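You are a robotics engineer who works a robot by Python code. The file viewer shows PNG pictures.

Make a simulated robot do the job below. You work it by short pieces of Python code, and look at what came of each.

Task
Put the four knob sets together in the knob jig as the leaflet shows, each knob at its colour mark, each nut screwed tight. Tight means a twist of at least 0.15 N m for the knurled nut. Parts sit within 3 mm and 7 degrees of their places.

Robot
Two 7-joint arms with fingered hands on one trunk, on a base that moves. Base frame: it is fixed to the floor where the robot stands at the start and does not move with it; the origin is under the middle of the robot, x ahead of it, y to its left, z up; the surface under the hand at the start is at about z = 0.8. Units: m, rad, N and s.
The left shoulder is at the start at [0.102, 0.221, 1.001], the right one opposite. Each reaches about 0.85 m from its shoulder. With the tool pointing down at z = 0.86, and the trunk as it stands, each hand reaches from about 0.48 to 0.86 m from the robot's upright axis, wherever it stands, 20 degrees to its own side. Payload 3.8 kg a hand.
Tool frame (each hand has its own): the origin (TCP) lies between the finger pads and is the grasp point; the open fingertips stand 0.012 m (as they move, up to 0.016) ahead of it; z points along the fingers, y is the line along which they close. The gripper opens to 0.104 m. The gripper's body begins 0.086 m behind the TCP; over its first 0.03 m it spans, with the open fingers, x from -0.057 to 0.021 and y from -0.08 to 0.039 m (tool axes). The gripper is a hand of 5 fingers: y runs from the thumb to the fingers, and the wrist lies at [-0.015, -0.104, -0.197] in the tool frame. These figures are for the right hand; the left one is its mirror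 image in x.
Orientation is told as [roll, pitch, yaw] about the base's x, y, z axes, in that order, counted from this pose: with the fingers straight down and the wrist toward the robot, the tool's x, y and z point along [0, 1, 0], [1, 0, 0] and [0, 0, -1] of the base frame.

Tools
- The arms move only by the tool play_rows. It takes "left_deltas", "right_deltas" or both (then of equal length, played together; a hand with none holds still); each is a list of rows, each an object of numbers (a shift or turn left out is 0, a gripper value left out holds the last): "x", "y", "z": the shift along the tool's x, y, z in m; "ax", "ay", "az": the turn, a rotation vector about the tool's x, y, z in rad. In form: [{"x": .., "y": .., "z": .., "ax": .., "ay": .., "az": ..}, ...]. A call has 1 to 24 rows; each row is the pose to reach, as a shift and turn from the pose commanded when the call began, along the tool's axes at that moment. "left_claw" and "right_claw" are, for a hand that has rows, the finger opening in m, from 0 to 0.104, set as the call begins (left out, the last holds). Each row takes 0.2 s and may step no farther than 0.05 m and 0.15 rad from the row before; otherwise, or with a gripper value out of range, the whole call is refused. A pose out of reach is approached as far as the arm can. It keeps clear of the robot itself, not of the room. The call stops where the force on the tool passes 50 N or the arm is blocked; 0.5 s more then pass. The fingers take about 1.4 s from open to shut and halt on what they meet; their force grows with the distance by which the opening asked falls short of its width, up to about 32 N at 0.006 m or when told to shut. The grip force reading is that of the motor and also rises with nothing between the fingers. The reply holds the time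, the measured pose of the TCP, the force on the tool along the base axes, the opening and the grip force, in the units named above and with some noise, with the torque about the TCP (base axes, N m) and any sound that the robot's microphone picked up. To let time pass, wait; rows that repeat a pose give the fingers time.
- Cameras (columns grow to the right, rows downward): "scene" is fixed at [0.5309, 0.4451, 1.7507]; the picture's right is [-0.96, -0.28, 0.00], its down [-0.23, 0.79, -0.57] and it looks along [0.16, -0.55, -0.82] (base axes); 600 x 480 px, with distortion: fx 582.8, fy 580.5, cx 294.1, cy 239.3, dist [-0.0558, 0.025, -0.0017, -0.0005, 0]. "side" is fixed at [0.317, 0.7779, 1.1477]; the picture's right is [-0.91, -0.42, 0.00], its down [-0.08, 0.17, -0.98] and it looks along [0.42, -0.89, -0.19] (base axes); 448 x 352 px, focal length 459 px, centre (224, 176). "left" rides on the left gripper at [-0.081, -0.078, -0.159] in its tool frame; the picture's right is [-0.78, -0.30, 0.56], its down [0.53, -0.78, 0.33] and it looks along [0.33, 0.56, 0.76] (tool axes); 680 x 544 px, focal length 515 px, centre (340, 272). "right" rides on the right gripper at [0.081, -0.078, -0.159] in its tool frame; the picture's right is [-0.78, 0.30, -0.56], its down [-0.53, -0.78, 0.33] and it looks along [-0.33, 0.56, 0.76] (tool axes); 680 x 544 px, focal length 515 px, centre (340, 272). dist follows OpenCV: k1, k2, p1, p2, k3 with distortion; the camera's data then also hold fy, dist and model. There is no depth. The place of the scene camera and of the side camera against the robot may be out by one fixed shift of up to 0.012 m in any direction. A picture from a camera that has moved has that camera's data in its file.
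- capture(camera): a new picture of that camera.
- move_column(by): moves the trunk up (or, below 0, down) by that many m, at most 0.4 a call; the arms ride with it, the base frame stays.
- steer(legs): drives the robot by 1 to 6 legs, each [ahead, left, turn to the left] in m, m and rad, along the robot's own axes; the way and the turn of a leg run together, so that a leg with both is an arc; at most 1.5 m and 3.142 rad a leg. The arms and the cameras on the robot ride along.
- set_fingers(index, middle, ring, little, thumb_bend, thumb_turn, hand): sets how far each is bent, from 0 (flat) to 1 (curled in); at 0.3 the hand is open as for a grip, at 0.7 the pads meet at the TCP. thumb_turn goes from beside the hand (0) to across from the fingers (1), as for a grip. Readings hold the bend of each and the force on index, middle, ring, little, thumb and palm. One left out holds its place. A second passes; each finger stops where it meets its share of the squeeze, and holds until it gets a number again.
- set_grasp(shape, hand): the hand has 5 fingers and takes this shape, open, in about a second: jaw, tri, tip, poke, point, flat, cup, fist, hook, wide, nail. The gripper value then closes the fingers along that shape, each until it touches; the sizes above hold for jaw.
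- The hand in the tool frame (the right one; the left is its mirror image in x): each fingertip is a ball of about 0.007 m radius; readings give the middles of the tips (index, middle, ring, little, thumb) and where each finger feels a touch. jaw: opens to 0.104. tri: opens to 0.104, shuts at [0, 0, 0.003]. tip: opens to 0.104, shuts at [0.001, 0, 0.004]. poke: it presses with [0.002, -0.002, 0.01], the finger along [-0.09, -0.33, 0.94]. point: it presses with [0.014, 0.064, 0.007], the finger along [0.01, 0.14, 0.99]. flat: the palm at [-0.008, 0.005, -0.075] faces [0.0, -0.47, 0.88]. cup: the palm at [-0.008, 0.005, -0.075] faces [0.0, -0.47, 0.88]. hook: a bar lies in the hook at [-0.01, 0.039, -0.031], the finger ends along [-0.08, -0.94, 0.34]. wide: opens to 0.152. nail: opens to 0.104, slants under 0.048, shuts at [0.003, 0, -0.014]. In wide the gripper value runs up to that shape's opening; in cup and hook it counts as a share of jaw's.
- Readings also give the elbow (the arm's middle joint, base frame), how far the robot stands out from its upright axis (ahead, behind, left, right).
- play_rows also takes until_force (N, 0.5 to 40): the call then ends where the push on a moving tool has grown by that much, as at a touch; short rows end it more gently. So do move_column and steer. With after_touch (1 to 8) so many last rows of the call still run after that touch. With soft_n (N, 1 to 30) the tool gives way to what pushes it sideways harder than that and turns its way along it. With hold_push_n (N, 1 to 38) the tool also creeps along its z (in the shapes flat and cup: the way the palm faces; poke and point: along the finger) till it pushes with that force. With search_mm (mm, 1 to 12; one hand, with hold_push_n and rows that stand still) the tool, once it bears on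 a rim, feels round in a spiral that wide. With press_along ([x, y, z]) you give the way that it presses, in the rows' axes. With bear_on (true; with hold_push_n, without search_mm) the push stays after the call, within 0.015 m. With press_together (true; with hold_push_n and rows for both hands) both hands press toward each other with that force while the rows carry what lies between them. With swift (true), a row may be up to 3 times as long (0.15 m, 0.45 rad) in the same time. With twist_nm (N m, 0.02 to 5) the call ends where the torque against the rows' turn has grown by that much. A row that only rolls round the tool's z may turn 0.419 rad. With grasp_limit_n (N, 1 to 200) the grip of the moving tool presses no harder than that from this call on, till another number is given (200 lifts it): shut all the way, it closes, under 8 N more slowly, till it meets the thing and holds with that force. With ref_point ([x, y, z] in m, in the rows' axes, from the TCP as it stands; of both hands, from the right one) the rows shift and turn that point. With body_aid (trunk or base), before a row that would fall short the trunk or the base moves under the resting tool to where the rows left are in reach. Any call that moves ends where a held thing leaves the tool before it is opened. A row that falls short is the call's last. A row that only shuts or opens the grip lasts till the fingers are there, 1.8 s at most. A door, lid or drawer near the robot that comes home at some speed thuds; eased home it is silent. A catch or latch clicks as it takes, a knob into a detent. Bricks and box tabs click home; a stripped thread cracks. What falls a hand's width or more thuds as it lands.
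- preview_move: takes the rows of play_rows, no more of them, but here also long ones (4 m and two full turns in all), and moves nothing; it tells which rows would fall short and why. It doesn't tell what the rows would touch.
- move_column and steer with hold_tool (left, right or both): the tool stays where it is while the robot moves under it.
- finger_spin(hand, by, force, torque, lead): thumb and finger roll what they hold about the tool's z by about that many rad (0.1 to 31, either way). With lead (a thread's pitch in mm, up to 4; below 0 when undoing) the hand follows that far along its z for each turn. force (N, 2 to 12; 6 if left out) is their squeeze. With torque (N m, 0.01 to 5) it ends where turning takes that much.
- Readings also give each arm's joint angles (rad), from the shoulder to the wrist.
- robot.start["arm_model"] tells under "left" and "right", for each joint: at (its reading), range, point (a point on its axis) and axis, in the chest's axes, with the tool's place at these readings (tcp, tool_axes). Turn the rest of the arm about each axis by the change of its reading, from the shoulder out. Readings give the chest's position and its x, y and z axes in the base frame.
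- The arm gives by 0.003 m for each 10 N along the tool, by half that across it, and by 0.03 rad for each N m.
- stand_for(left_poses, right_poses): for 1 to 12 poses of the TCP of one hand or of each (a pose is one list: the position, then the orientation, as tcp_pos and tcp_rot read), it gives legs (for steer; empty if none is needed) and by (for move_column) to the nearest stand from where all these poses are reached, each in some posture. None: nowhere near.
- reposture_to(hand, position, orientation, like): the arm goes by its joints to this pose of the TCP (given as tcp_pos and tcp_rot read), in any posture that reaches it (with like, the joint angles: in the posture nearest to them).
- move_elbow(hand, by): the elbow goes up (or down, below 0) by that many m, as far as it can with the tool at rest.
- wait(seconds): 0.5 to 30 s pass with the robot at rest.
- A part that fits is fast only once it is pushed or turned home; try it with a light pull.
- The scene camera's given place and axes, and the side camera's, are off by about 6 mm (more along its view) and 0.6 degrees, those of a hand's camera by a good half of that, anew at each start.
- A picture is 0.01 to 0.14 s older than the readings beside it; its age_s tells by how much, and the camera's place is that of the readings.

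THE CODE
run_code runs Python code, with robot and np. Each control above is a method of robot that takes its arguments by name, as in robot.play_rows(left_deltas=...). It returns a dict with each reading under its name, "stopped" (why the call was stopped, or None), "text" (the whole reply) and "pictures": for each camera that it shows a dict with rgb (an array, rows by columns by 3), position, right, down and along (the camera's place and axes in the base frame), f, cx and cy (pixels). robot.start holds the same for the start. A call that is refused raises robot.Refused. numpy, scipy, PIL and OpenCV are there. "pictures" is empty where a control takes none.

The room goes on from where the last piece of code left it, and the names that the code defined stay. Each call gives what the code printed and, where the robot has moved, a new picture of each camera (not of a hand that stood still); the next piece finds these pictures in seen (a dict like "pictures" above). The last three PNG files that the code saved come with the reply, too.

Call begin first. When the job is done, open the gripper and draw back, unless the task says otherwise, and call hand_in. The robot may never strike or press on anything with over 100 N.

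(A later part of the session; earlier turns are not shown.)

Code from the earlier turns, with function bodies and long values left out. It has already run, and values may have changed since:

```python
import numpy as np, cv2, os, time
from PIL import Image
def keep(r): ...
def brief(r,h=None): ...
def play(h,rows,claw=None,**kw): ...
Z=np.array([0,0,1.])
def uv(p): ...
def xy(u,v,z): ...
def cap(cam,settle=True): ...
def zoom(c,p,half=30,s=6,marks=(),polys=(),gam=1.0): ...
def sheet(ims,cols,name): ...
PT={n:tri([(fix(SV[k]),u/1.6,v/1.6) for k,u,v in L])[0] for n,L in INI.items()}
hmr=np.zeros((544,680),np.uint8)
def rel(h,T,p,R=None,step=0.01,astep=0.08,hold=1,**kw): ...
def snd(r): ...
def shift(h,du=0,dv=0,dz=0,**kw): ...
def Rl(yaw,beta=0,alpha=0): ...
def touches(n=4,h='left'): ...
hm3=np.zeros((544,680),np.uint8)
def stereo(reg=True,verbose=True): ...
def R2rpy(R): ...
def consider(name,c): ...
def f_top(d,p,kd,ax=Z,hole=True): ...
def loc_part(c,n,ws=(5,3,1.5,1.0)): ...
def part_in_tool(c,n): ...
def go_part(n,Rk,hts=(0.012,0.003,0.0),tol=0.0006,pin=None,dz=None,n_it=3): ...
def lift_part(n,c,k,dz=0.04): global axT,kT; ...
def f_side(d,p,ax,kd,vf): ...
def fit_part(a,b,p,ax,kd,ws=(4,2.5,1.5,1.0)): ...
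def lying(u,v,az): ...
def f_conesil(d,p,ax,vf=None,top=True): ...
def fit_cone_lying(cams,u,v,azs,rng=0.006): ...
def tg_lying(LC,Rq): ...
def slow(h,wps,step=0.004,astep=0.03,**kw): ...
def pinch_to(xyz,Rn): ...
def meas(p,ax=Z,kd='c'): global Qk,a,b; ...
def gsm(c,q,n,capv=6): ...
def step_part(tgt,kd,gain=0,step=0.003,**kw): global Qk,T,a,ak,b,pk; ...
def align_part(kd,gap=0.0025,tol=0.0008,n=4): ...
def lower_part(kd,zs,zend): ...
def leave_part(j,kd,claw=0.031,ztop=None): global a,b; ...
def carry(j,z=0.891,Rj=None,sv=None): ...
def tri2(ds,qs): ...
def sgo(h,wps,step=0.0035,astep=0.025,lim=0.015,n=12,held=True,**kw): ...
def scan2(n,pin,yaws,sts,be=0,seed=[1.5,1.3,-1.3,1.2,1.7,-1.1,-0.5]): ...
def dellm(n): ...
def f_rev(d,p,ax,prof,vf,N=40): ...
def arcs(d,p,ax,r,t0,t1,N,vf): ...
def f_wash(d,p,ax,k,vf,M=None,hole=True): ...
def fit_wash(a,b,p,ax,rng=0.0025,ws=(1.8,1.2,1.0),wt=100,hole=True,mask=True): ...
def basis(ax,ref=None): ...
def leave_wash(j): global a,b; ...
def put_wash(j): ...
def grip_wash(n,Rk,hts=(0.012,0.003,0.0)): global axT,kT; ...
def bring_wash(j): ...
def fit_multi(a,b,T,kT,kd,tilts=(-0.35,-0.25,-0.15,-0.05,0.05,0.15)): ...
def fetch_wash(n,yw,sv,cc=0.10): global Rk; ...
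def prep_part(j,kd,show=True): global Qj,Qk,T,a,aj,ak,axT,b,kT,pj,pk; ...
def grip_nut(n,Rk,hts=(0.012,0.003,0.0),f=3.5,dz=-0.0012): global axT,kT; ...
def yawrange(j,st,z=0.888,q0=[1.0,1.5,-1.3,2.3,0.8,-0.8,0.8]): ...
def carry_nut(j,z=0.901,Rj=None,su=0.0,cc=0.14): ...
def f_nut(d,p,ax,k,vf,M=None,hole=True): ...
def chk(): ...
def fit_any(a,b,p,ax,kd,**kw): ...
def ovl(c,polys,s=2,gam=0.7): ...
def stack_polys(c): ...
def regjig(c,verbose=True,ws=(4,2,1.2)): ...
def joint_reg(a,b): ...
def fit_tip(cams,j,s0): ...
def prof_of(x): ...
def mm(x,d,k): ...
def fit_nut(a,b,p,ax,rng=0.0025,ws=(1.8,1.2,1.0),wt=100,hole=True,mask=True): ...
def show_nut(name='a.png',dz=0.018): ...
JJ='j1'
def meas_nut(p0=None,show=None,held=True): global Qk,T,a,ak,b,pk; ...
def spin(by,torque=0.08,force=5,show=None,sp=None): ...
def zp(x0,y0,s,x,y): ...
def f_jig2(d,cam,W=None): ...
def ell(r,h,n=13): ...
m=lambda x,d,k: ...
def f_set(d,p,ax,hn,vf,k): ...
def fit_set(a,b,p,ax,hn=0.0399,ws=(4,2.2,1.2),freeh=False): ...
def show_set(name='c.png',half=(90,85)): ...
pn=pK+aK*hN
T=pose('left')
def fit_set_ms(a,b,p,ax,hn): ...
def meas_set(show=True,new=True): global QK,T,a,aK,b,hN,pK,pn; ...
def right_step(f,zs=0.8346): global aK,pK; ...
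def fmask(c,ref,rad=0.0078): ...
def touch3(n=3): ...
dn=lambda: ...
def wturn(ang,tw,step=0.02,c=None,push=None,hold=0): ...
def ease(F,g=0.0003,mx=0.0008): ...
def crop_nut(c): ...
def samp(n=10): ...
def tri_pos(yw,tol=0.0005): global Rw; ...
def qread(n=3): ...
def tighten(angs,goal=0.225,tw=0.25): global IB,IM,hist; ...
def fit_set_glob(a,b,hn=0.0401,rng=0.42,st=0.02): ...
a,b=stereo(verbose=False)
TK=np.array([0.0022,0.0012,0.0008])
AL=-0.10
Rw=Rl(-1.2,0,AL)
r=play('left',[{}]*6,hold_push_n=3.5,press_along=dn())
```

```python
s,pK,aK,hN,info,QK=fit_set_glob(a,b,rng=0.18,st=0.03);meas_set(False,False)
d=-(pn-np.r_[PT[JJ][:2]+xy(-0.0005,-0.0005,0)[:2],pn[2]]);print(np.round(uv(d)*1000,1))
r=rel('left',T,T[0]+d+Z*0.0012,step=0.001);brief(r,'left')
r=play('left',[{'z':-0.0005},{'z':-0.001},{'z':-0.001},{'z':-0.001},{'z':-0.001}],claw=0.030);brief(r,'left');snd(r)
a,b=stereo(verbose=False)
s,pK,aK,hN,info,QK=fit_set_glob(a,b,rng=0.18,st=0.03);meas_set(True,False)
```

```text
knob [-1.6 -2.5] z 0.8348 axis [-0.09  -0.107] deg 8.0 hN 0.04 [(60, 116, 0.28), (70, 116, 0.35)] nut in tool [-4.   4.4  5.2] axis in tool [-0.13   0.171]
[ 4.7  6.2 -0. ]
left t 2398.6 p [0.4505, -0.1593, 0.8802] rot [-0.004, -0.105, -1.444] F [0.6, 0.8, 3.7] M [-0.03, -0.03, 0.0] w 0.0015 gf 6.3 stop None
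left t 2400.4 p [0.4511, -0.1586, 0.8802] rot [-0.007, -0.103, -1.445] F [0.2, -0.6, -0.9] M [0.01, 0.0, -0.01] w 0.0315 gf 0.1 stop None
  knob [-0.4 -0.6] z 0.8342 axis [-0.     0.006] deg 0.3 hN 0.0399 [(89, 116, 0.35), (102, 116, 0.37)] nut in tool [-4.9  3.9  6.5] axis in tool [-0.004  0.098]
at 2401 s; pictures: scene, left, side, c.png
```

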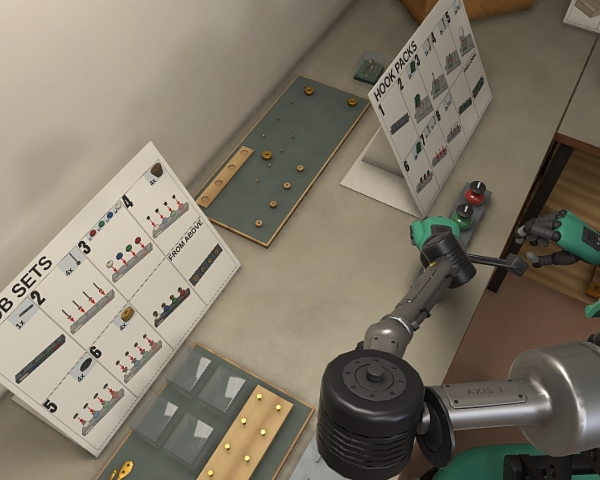

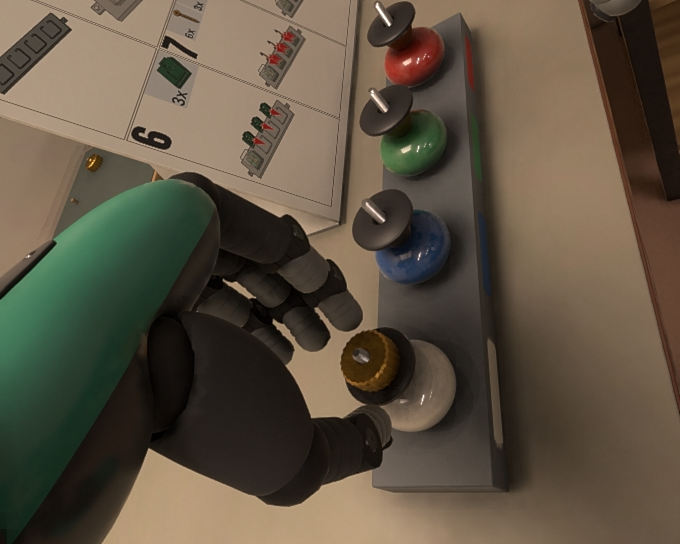

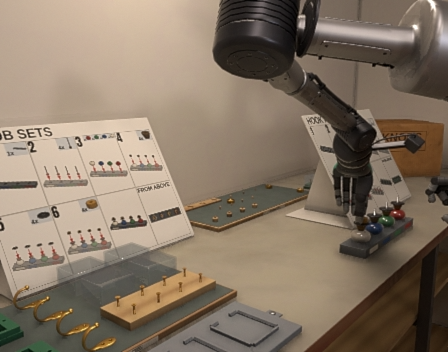

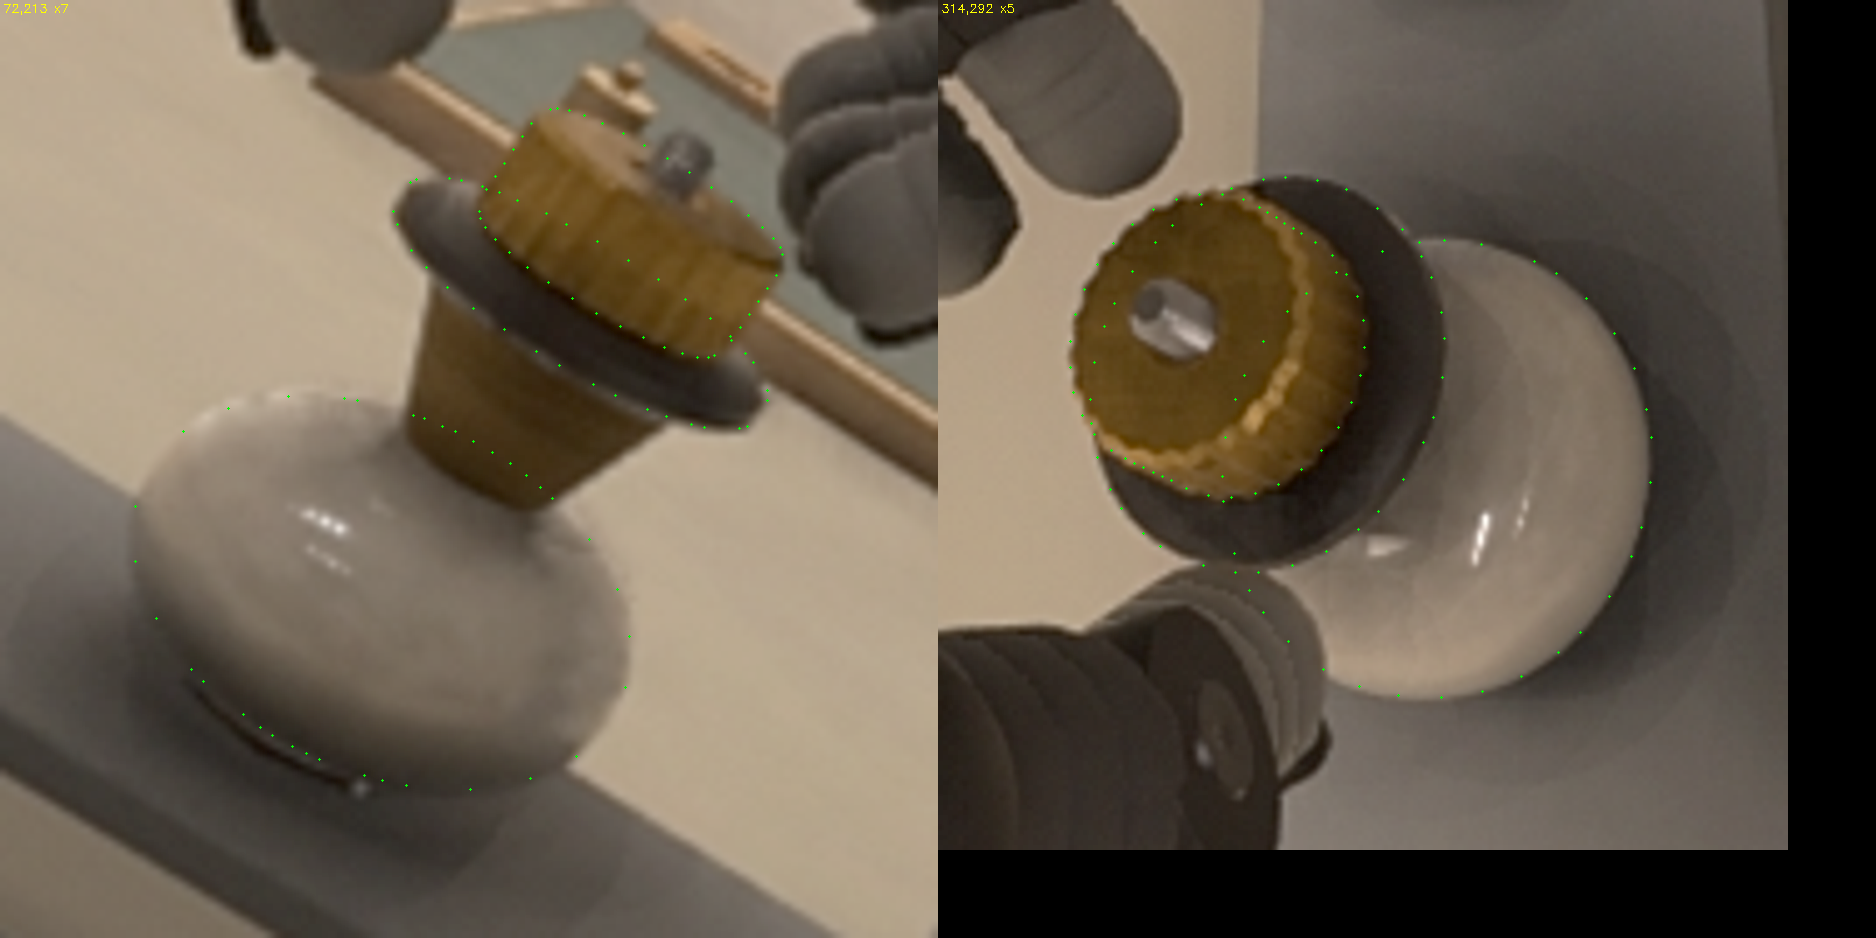

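```python
r=shift('left',dz=0.028,step=0.003)
r=keep(robot.set_grasp(shape='nail',hand='left'))
r=play('left',[{}]*3,claw=0.031)
meas_set(False)
TK=np.array([-0.0026,-0.0005,-0.0159]);AL=-0.025
Rw=Rl(-1.1,0,AL)
r=rel('left',T,pn-Rw@TK+Z*0.014,Rw,step=0.003,astep=0.04,until_force=1.5);meas_set(False)
r=rel('left',T,pn-Rw@TK+Z*0.003,Rw,step=0.002,until_force=1.5);meas_set(False)
tri_pos(-1.1)
r=play('left',[{}]*3,claw=0,grasp_limit_n=6);snd(r)
touches(3)
r=play('left',[{}]*3,claw=0,grasp_limit_n=11);snd(r)
touches(3);meas_set()
```

```text
knob [-0.4 -0.6] z 0.8341 axis [-0.003  0.004] deg 0.3 hN 0.04 [(99, 116, 0.25), (106, 116, 0.41)] nut in tool [-4.3  1.1 34.2] axis in tool [-0.008  0.099]
  knob [-0.3 -0.6] z 0.8342 axis [-0.009  0.001] deg 0.5 hN 0.04 [(86, 116, 0.25), (104, 116, 0.37)] nut in tool [-2.8 -0.8 -1.7] axis in tool [-0.004  0.023]
  knob [-0.3 -0.5] z 0.8342 axis [-0.007  0.001] deg 0.4 hN 0.04 [(83, 116, 0.3), (94, 116, 0.39)] nut in tool [ -1.9  -0.3 -12.8] axis in tool [-0.002  0.015]
  knob [-0.3 -0.5] z 0.8342 axis [-0.007  0.002] deg 0.4 hN 0.0399 [(82, 116, 0.26), (104, 116, 0.45)] nut in tool [ -3.   -0.3 -15.3] axis in tool [-0.01   0.026]
  knob [-0.3 -0.5] z 0.8341 axis [-0.006  0.001] deg 0.3 hN 0.04 [(81, 116, 0.35), (102, 116, 0.42)] nut in tool [ -3.3  -0.3 -16. ] axis in tool [-0.01   0.017]
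  knob [-0.3 -0.5] z 0.8342 axis [-0.01   0.002] deg 0.6 hN 0.0399 [(81, 116, 0.27), (97, 116, 0.41)] nut in tool [ -2.5  -0.7 -16.4] axis in tool [-0.005  0.014]
  knob [-0.5 -0.6] z 0.8341 axis [-0.002  0.005] deg 0.3 hN 0.04 [(88, 116, 0.3), (100, 116, 0.36)] nut in tool [ -2.4   0.2 -15.7] axis in tool [0.005 0.023]
  touch [[-2.0, 9.7, -11.1], [-3.3, -11.1, -13.9]] ff 7.4 7.1 w 0.0159 tips [[-3.4, 14.8, -12.8], [-2.6, -16.8, -15.2]] F [ 0.48 -0.22  0.37] z 0.8572
  touch [[-2.1, 10.1, -9.8], [-4.5, -11.2, -11.9]] ff 11.3 10.4 w 0.0154 tips [[-4.3, 14.8, -13.4], [-2.6, -16.8, -15.2]] F [ 0.36 -0.39  0.56] z 0.8572
  knob [-0.8 -0.6] z 0.8341 axis [-0.017 -0.003] deg 1.0 hN 0.0401 [(61, 116, 0.25), (77, 116, 0.48)] nut in tool [ -3.4  -0.  -15.5] axis in tool [-0.013  0.025]
at 2424 s; pictures: scene, left, side, c.png
```

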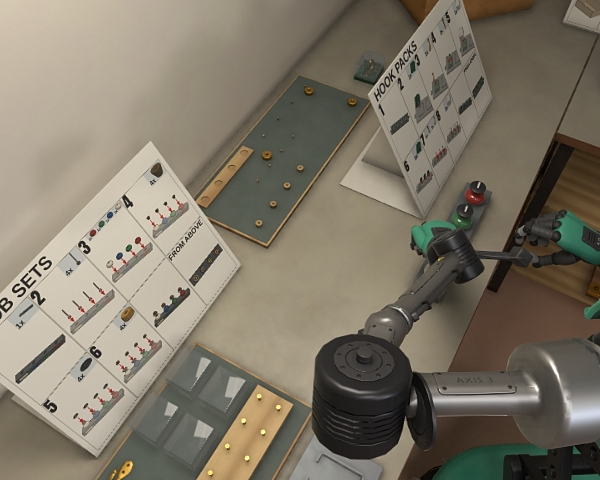

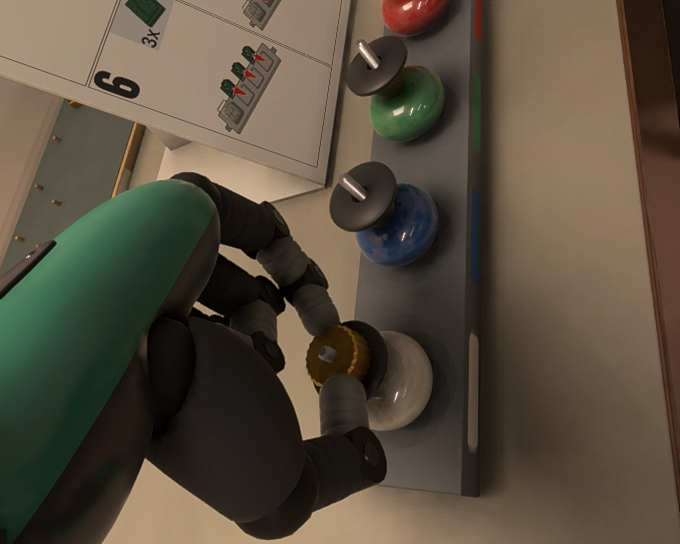

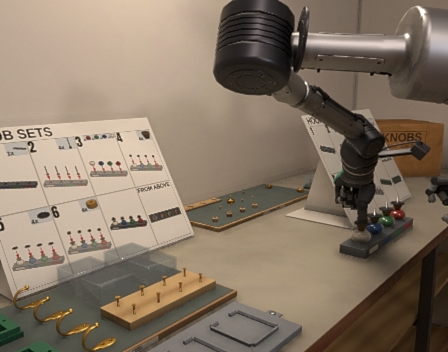

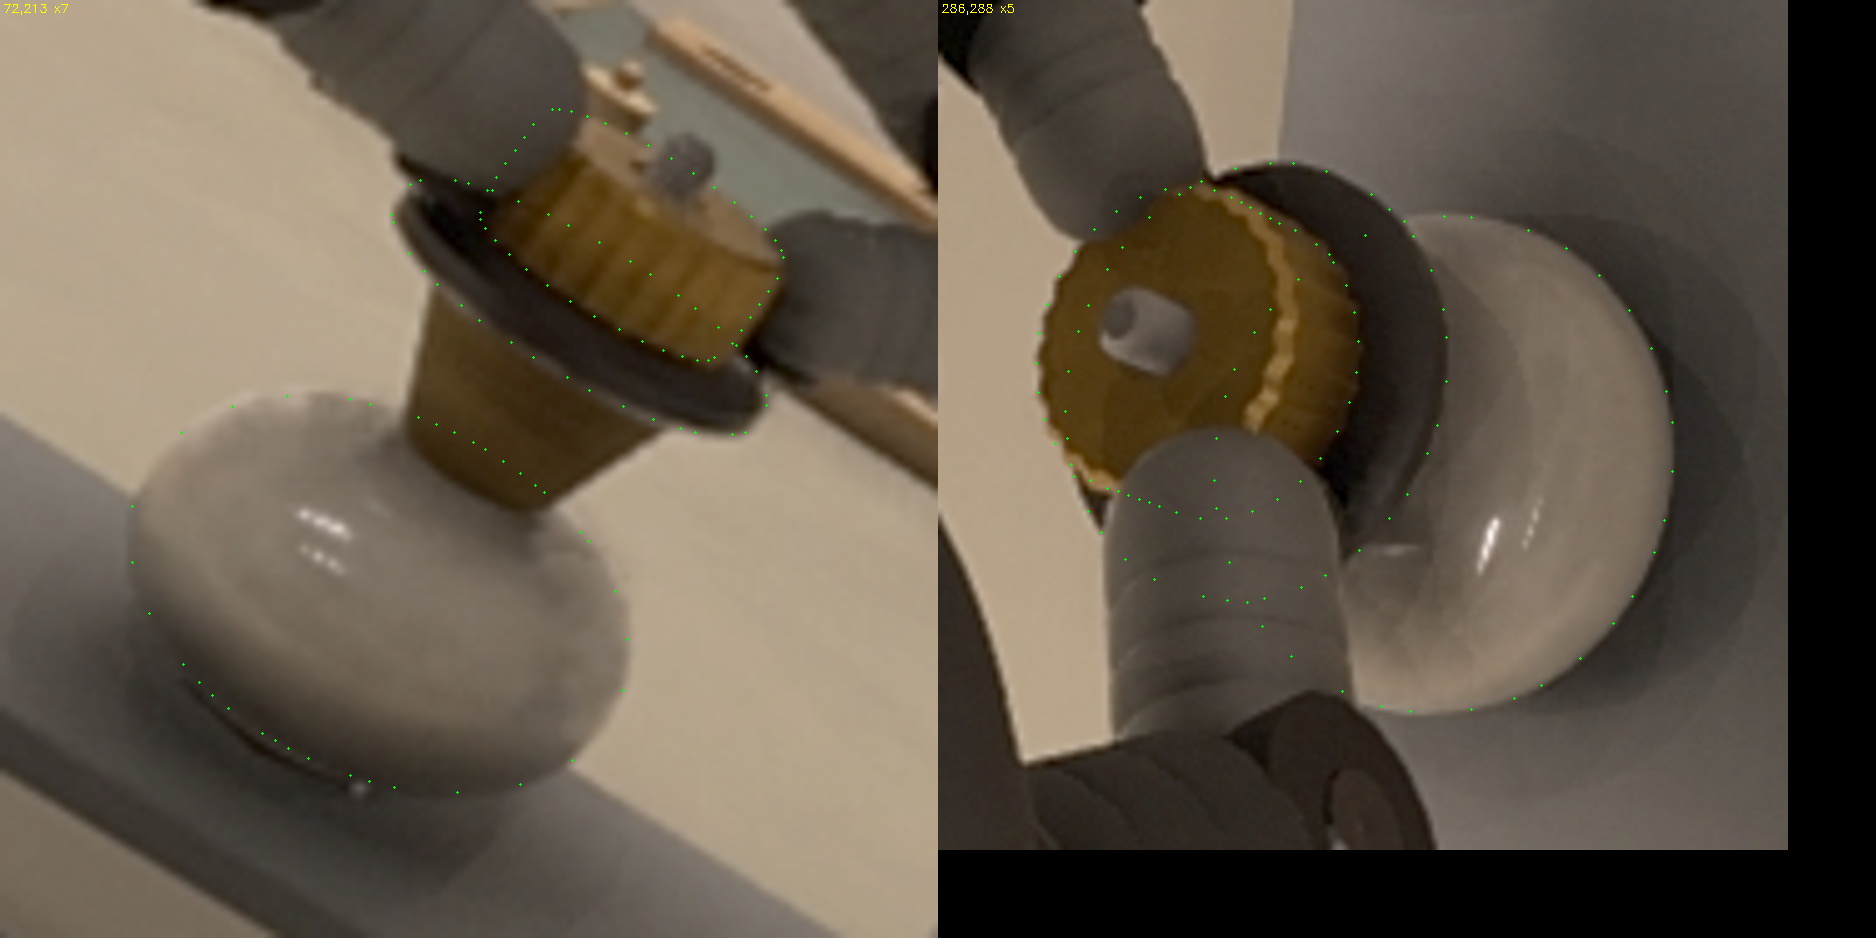

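```python
r=play('left',[{}]*3,claw=0,grasp_limit_n=20);snd(r)
m_,F=touches(3);meas_set(False)
def crop_nut(c,at=(339.,359.)): return zoom(c,np.array(at),half=38,s=6,gam=0.6)
IM=[crop_nut(a)];IB=[zoom(b,pn-Z*0.005,half=38,s=6,gam=0.6)]
if F[2]<3:
    cn=T[1].T@(pn-T[0])+np.array([0,0,0.004])
    for i in range(2):
        r=wturn(0.08,0.1,c=cn,step=0.03);F,M=qread(2)
        a,b=cap('left',False),cap('right',False);a['mask']=hm3>0;b['mask']=hmr>0;regjig(a,False);regjig(b,False);meas_set(False,False)
        IM.append(crop_nut(a));IB.append(zoom(b,pn-Z*0.005,half=38,s=6,gam=0.6))
        if np.hypot(*aK[:2])>0.05 or F[2]>5:break
sheet(IM+IB,len(IM),'c.png')
```

```text
touch [[-1.2, 10.2, -8.7], [-1.6, -11.4, -10.2]] ff 19.2 18.6 w 0.0142 tips [[-3.7, 15.1, -12.4], [-4.3, -17.5, -15.5]] F [ 0.55 -0.78  1.35] z 0.8575
  knob [-0.7 -0.5] z 0.8342 axis [-0.024  0.003] deg 1.4 hN 0.0399 [(65, 116, 0.28), (79, 116, 0.43)] nut in tool [ -3.4  -0.4 -15.3] axis in tool [-0.016  0.017]
  turned 0.076 yaw -1.175 F [1.3, -0.8, 1.4] M [-0.03, -0.01, 0.03] w 0.0143 None
    Mz [0.03 0.   0.02] F [-0.1 -0.3  1.4] ff [18.9, 0.0, 18.6] touch z [-9.1, None, -10.2] thumb [ -3.1 -17.1 -15.6] w 0.0143
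  knob [-0.6 -0.4] z 0.8343 axis [-0.005  0.001] deg 0.3 hN 0.04 [(63, 116, 0.28), (79, 116, 0.31)] nut in tool [ -2.9  -0.3 -15.2] axis in tool [0.001 0.027]
  turned 0.08 yaw -1.255 F [0.2, 0.4, 0.4] M [0.02, -0.03, 0.01] w 0.0141 None
    Mz [0.01 0.01 0.02] F [-0.2  0.4  1.1] ff [18.6, 0.1, 19.3] touch z [-9.4, None, -9.2] thumb [ -3.1 -17.1 -15.6] w 0.0141
  knob [-0.3 -0.9] z 0.8341 axis [ 0.    -0.007] deg 0.4 hN 0.0399 [(63, 116, 0.28), (77, 116, 0.37)] nut in tool [ -2.8  -0.2 -14.9] axis in tool [0.002 0.038]
at 2430 s; pictures: scene, left, side, c.png
```

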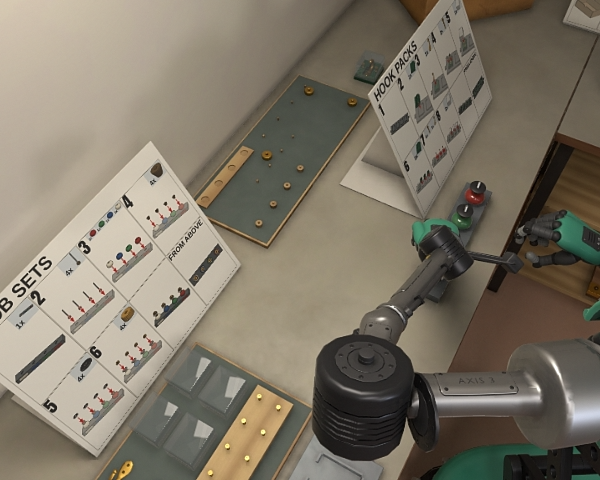

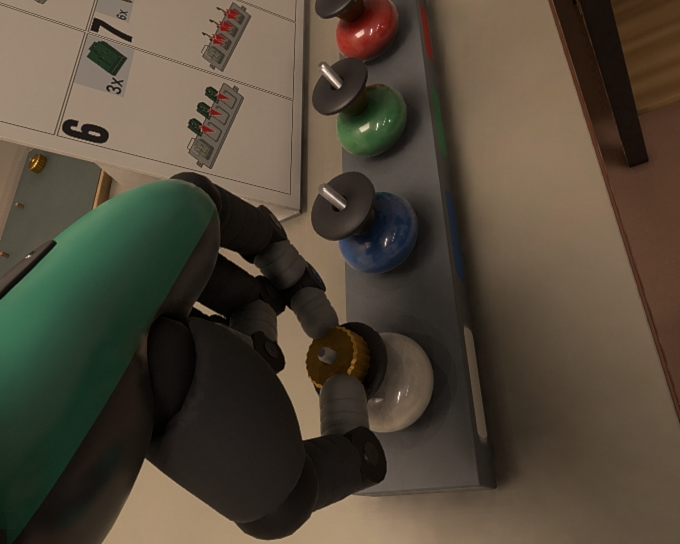

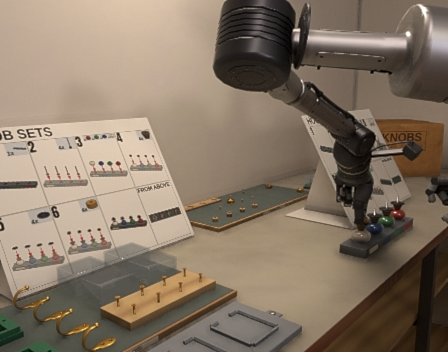

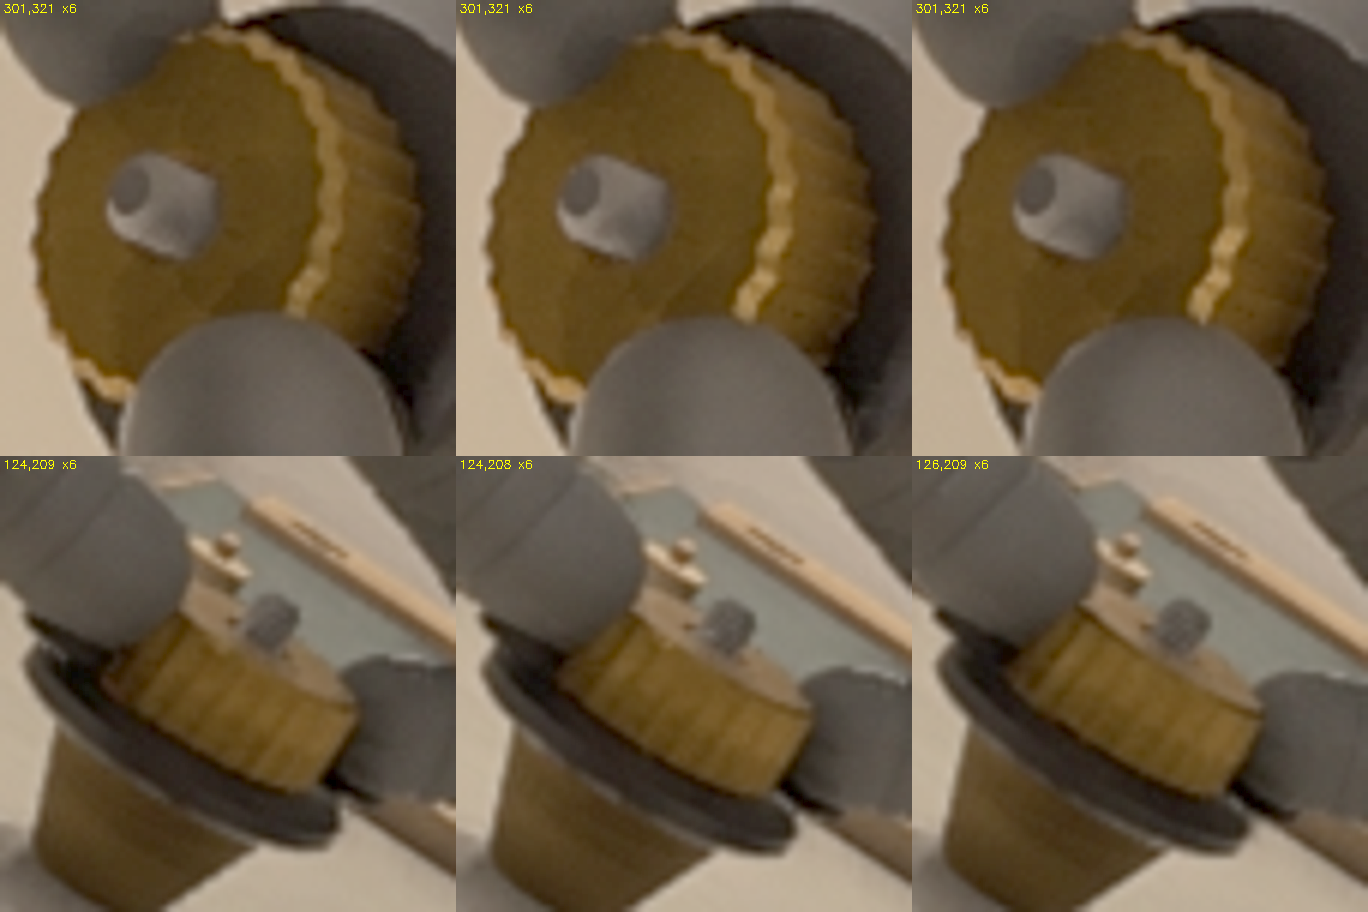

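```python
def quick():
    global a,b
    a,b=cap('left',False),cap('right',False);a['mask']=hm3>0;b['mask']=hmr>0;regjig(a,False);regjig(b,False);meas_set(False,False)
def tighten(angs,goal=0.225,mx=0.0):
    global IM,IB,hist,F,M
    IM=[crop_nut(a)];IB=[zoom(b,pn-Z*0.005,half=38,s=6,gam=0.6)];hist=[]
    for ang in angs:
        k0=T[1].T@(pn-T[0]);cn=k0+np.array([0,0,0.004])
        r=wturn(ang,0.12,c=cn,step=0.03);F,M=qread(3);hist.append(round(float(M[2]),3))
        quick();IM.append(crop_nut(a));IB.append(zoom(b,pn-Z*0.005,half=38,s=6,gam=0.6));k1=T[1].T@(pn-T[0])
        if M[2]>goal or M[2]<mx-0.04 or np.linalg.norm(F[:2])>4 or F[2]>6 or np.hypot(*aK[:2])>0.055 or abs(k1[0]-k0[0])>0.0018:break
        mx=max(mx,M[2])
    print(hist)
    sheet([cv2.resize(i,(390,390)) for i in IM[-5:]+IB[-5:]],len(IM[-5:]),'c.png')
tighten([0.08,0.07,0.07,0.07])
```

```text
turned 0.078 yaw -1.333 F [1.0, 1.8, 2.8] M [-0.02, -0.01, 0.06] w 0.0142 None
    Mz [0.06 0.05 0.04 0.04] F [0.6 1.3 3. ] ff [18.8, 0.0, 19.4] touch z [-9.6, None, -9.5] thumb [ -3.2 -17.5 -14.5] w 0.0142
  knob [-0.5 -0.9] z 0.8341 axis [-0.009 -0.008] deg 0.7 hN 0.0399 [(68, 116, 0.27), (84, 116, 0.28)] nut in tool [ -3.   -0.1 -15. ] axis in tool [-0.004  0.037]
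  turned 0.076 yaw -1.409 F [2.0, 1.2, 1.0] M [0.05, 0.02, 0.11] w 0.014 None
    Mz [0.11 0.06 0.14 0.08] F [1.8 0.9 1. ] ff [19.5, 0.1, 20.0] touch z [-9.7, None, -9.0] thumb [ -3.2 -17.5 -14.5] w 0.014
  knob [-0.8 -1. ] z 0.8341 axis [-0.021 -0.007] deg 1.3 hN 0.0401 [(66, 116, 0.28), (84, 116, 0.33)] nut in tool [ -2.9  -0.  -15. ] axis in tool [-0.021  0.036]
  turned 0.065 yaw -1.474 F [0.3, 1.2, 3.5] M [0.03, 0.01, 0.08] w 0.014 None
    Mz [0.08 0.07 0.1  0.15] F [1.2 1.2 1.8] ff [19.7, 0.0, 19.8] touch z [-8.9, None, -10.6] thumb [ -3.2 -17.5 -14.5] w 0.0138
  knob [-0.6 -0.9] z 0.8341 axis [-0.01   0.001] deg 0.6 hN 0.0401 [(58, 116, 0.27), (83, 116, 0.37)] nut in tool [ -2.6  -0.3 -14.9] axis in tool [-0.009  0.028]
  turned 0.071 yaw -1.545 F [0.2, 0.6, 1.3] M [0.01, 0.0, 0.1] w 0.0137 None
    Mz [0.1  0.08 0.06 0.06] F [-0.1  0.7  1. ] ff [19.5, 0.0, 19.5] touch z [-9.1, None, -9.7] thumb [ -3.2 -17.5 -14.5] w 0.0137
  knob [-0.5 -0.7] z 0.8342 axis [-0.005  0.007] deg 0.5 hN 0.04 [(63, 116, 0.27), (82, 116, 0.34)] nut in tool [ -2.8  -0.5 -15. ] axis in tool [-0.005  0.023]
[0.048, 0.098, 0.1, 0.075]
at 2437 s; pictures: scene, left, side, c.png
```

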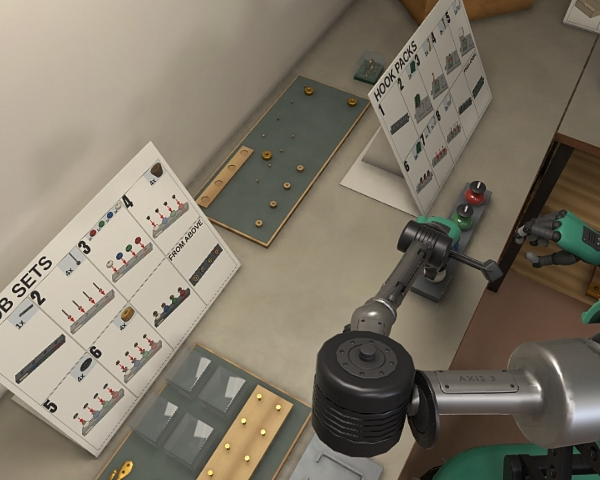

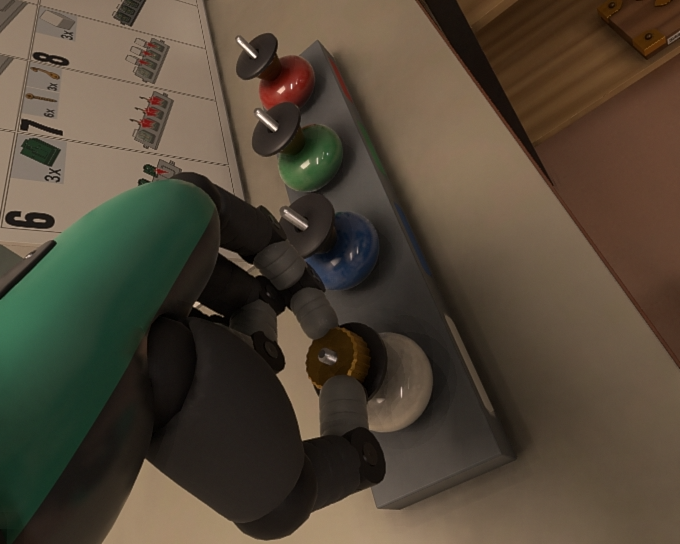

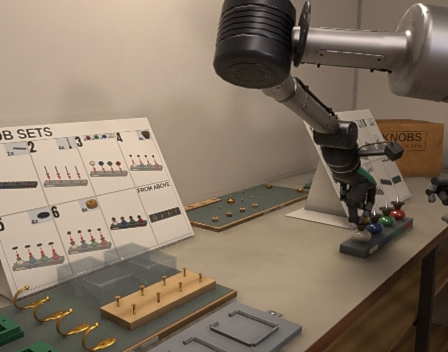

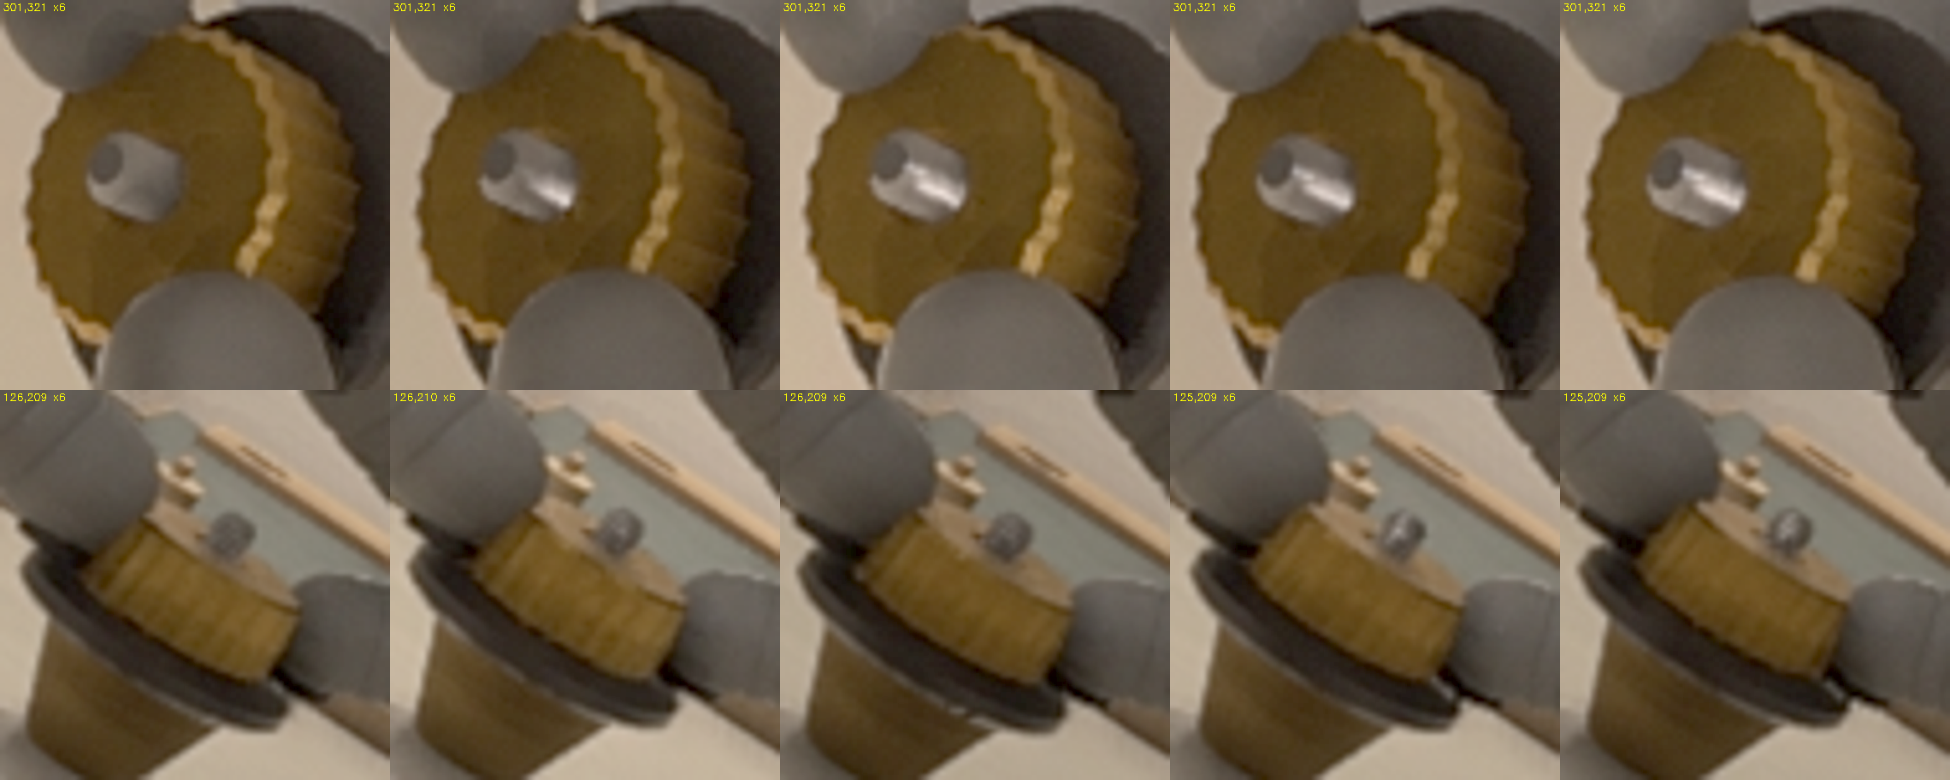

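```python
print(np.round(a['dp']*1000,1),np.round(b['dp']*1000,1))
ph=np.r_[PT['j1'][:2],0.821]
ims=[]
for i in range(6):
    c=cap('right',False);ims.append(np.asarray(c['rgb']).astype(float))
bb=dict(b);bb['rgb']=np.mean(ims,0)
z1=zoom(bb,ph,half=30,s=14,gam=0.5)
z2=zoom(bb,np.r_[PT['j2'][:2],0.821],half=30,s=14,gam=0.5)
sheet([z1,z2],2,'c.png')
```

```text
[-0.7  0.4  0.2  0.   0.  -1.1] [ 0.9  0.9 -0.2  0.7  0.   0.3]
at 2437 s; pictures: c.png
```

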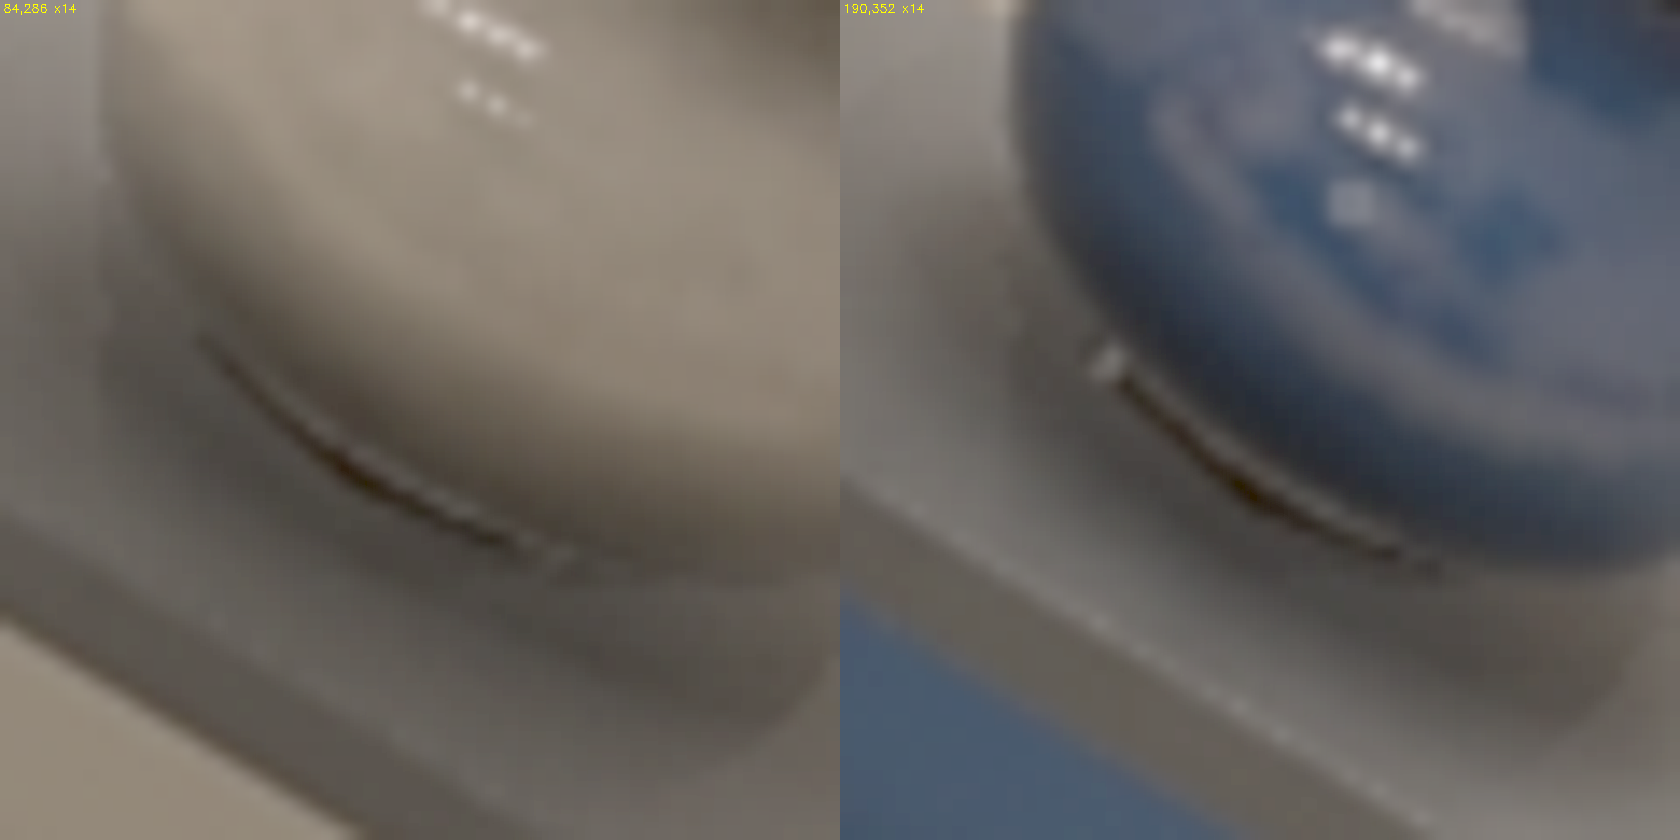

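```python
Image.fromarray(zoom(b,xy(0.474,-0.09,0.87),half=110,s=4,gam=0.7)).save('b.png')
def knobcrop(c): return zoom(c,pK,half=45,s=4,gam=0.8)
KB=[knobcrop(b)]
for i in range(4):
    tighten([0.07]);KB.append(knobcrop(b))
    if M[2]>0.22 or np.hypot(*aK[:2])>0.055:break
sheet(KB,len(KB),'a.png')
```

```text
turned 0.069 yaw -1.614 F [-0.2, 0.6, 3.1] M [0.02, 0.0, 0.13] w 0.0137 None
    Mz [0.13 0.1  0.09 0.14] F [0.1 0.3 3. ] ff [19.9, 0.1, 19.9] touch z [-8.2, None, -10.1] thumb [ -3.2 -17.5 -14.5] w 0.0137
  knob [-0.5 -0.9] z 0.834 axis [-0.005  0.012] deg 0.7 hN 0.04 [(59, 116, 0.32), (86, 116, 0.32)] nut in tool [ -2.7  -0.5 -15. ] axis in tool [-0.004  0.021]
[0.115]
  turned 0.072 yaw -1.686 F [-0.2, 1.2, 2.0] M [0.04, -0.02, 0.15] w 0.0137 None
    Mz [0.15 0.13 0.11 0.12] F [0.4 1.6 2.7] ff [19.8, 0.1, 20.4] touch z [-8.9, None, -9.6] thumb [ -3.2 -17.5 -14.5] w 0.0137
  knob [-0.4 -0.8] z 0.834 axis [-0.006  0.009] deg 0.6 hN 0.0401 [(62, 116, 0.3), (86, 116, 0.38)] nut in tool [ -2.7  -0.5 -15.1] axis in tool [-0.003  0.028]
[0.128]
  turned 0.071 yaw -1.756 F [1.1, 0.5, 2.7] M [0.03, 0.02, 0.14] w 0.0137 None
    Mz [0.14 0.16 0.11 0.1 ] F [1.1 1.  2.9] ff [19.9, 0.0, 20.2] touch z [-8.9, None, -10.0] thumb [ -3.  -17.1 -14. ] w 0.0137
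  knob [-0.3 -0.8] z 0.8339 axis [-0.005  0.007] deg 0.5 hN 0.0401 [(61, 116, 0.3), (81, 116, 0.41)] nut in tool [ -2.5  -0.4 -14.8] axis in tool [-0.006  0.025]
[0.128]
  turned 0.069 yaw -1.825 F [0.9, 0.5, 4.1] M [0.01, 0.0, 0.12] w 0.0137 None
    Mz [0.12 0.11 0.11 0.09] F [1.  0.9 2.9] ff [19.9, 0.0, 20.2] touch z [-9.0, None, -10.6] thumb [ -3.  -17.1 -14. ] w 0.0137
  knob [-0.4 -0.7] z 0.834 axis [-0.     0.012] deg 0.7 hN 0.04 [(62, 116, 0.43), (80, 116, 0.33)] nut in tool [ -2.3  -0.4 -14.5] axis in tool [-0.003  0.019]
[0.107]
at 2444 s; pictures: scene, left, side, b.png, c.png, a.png
```

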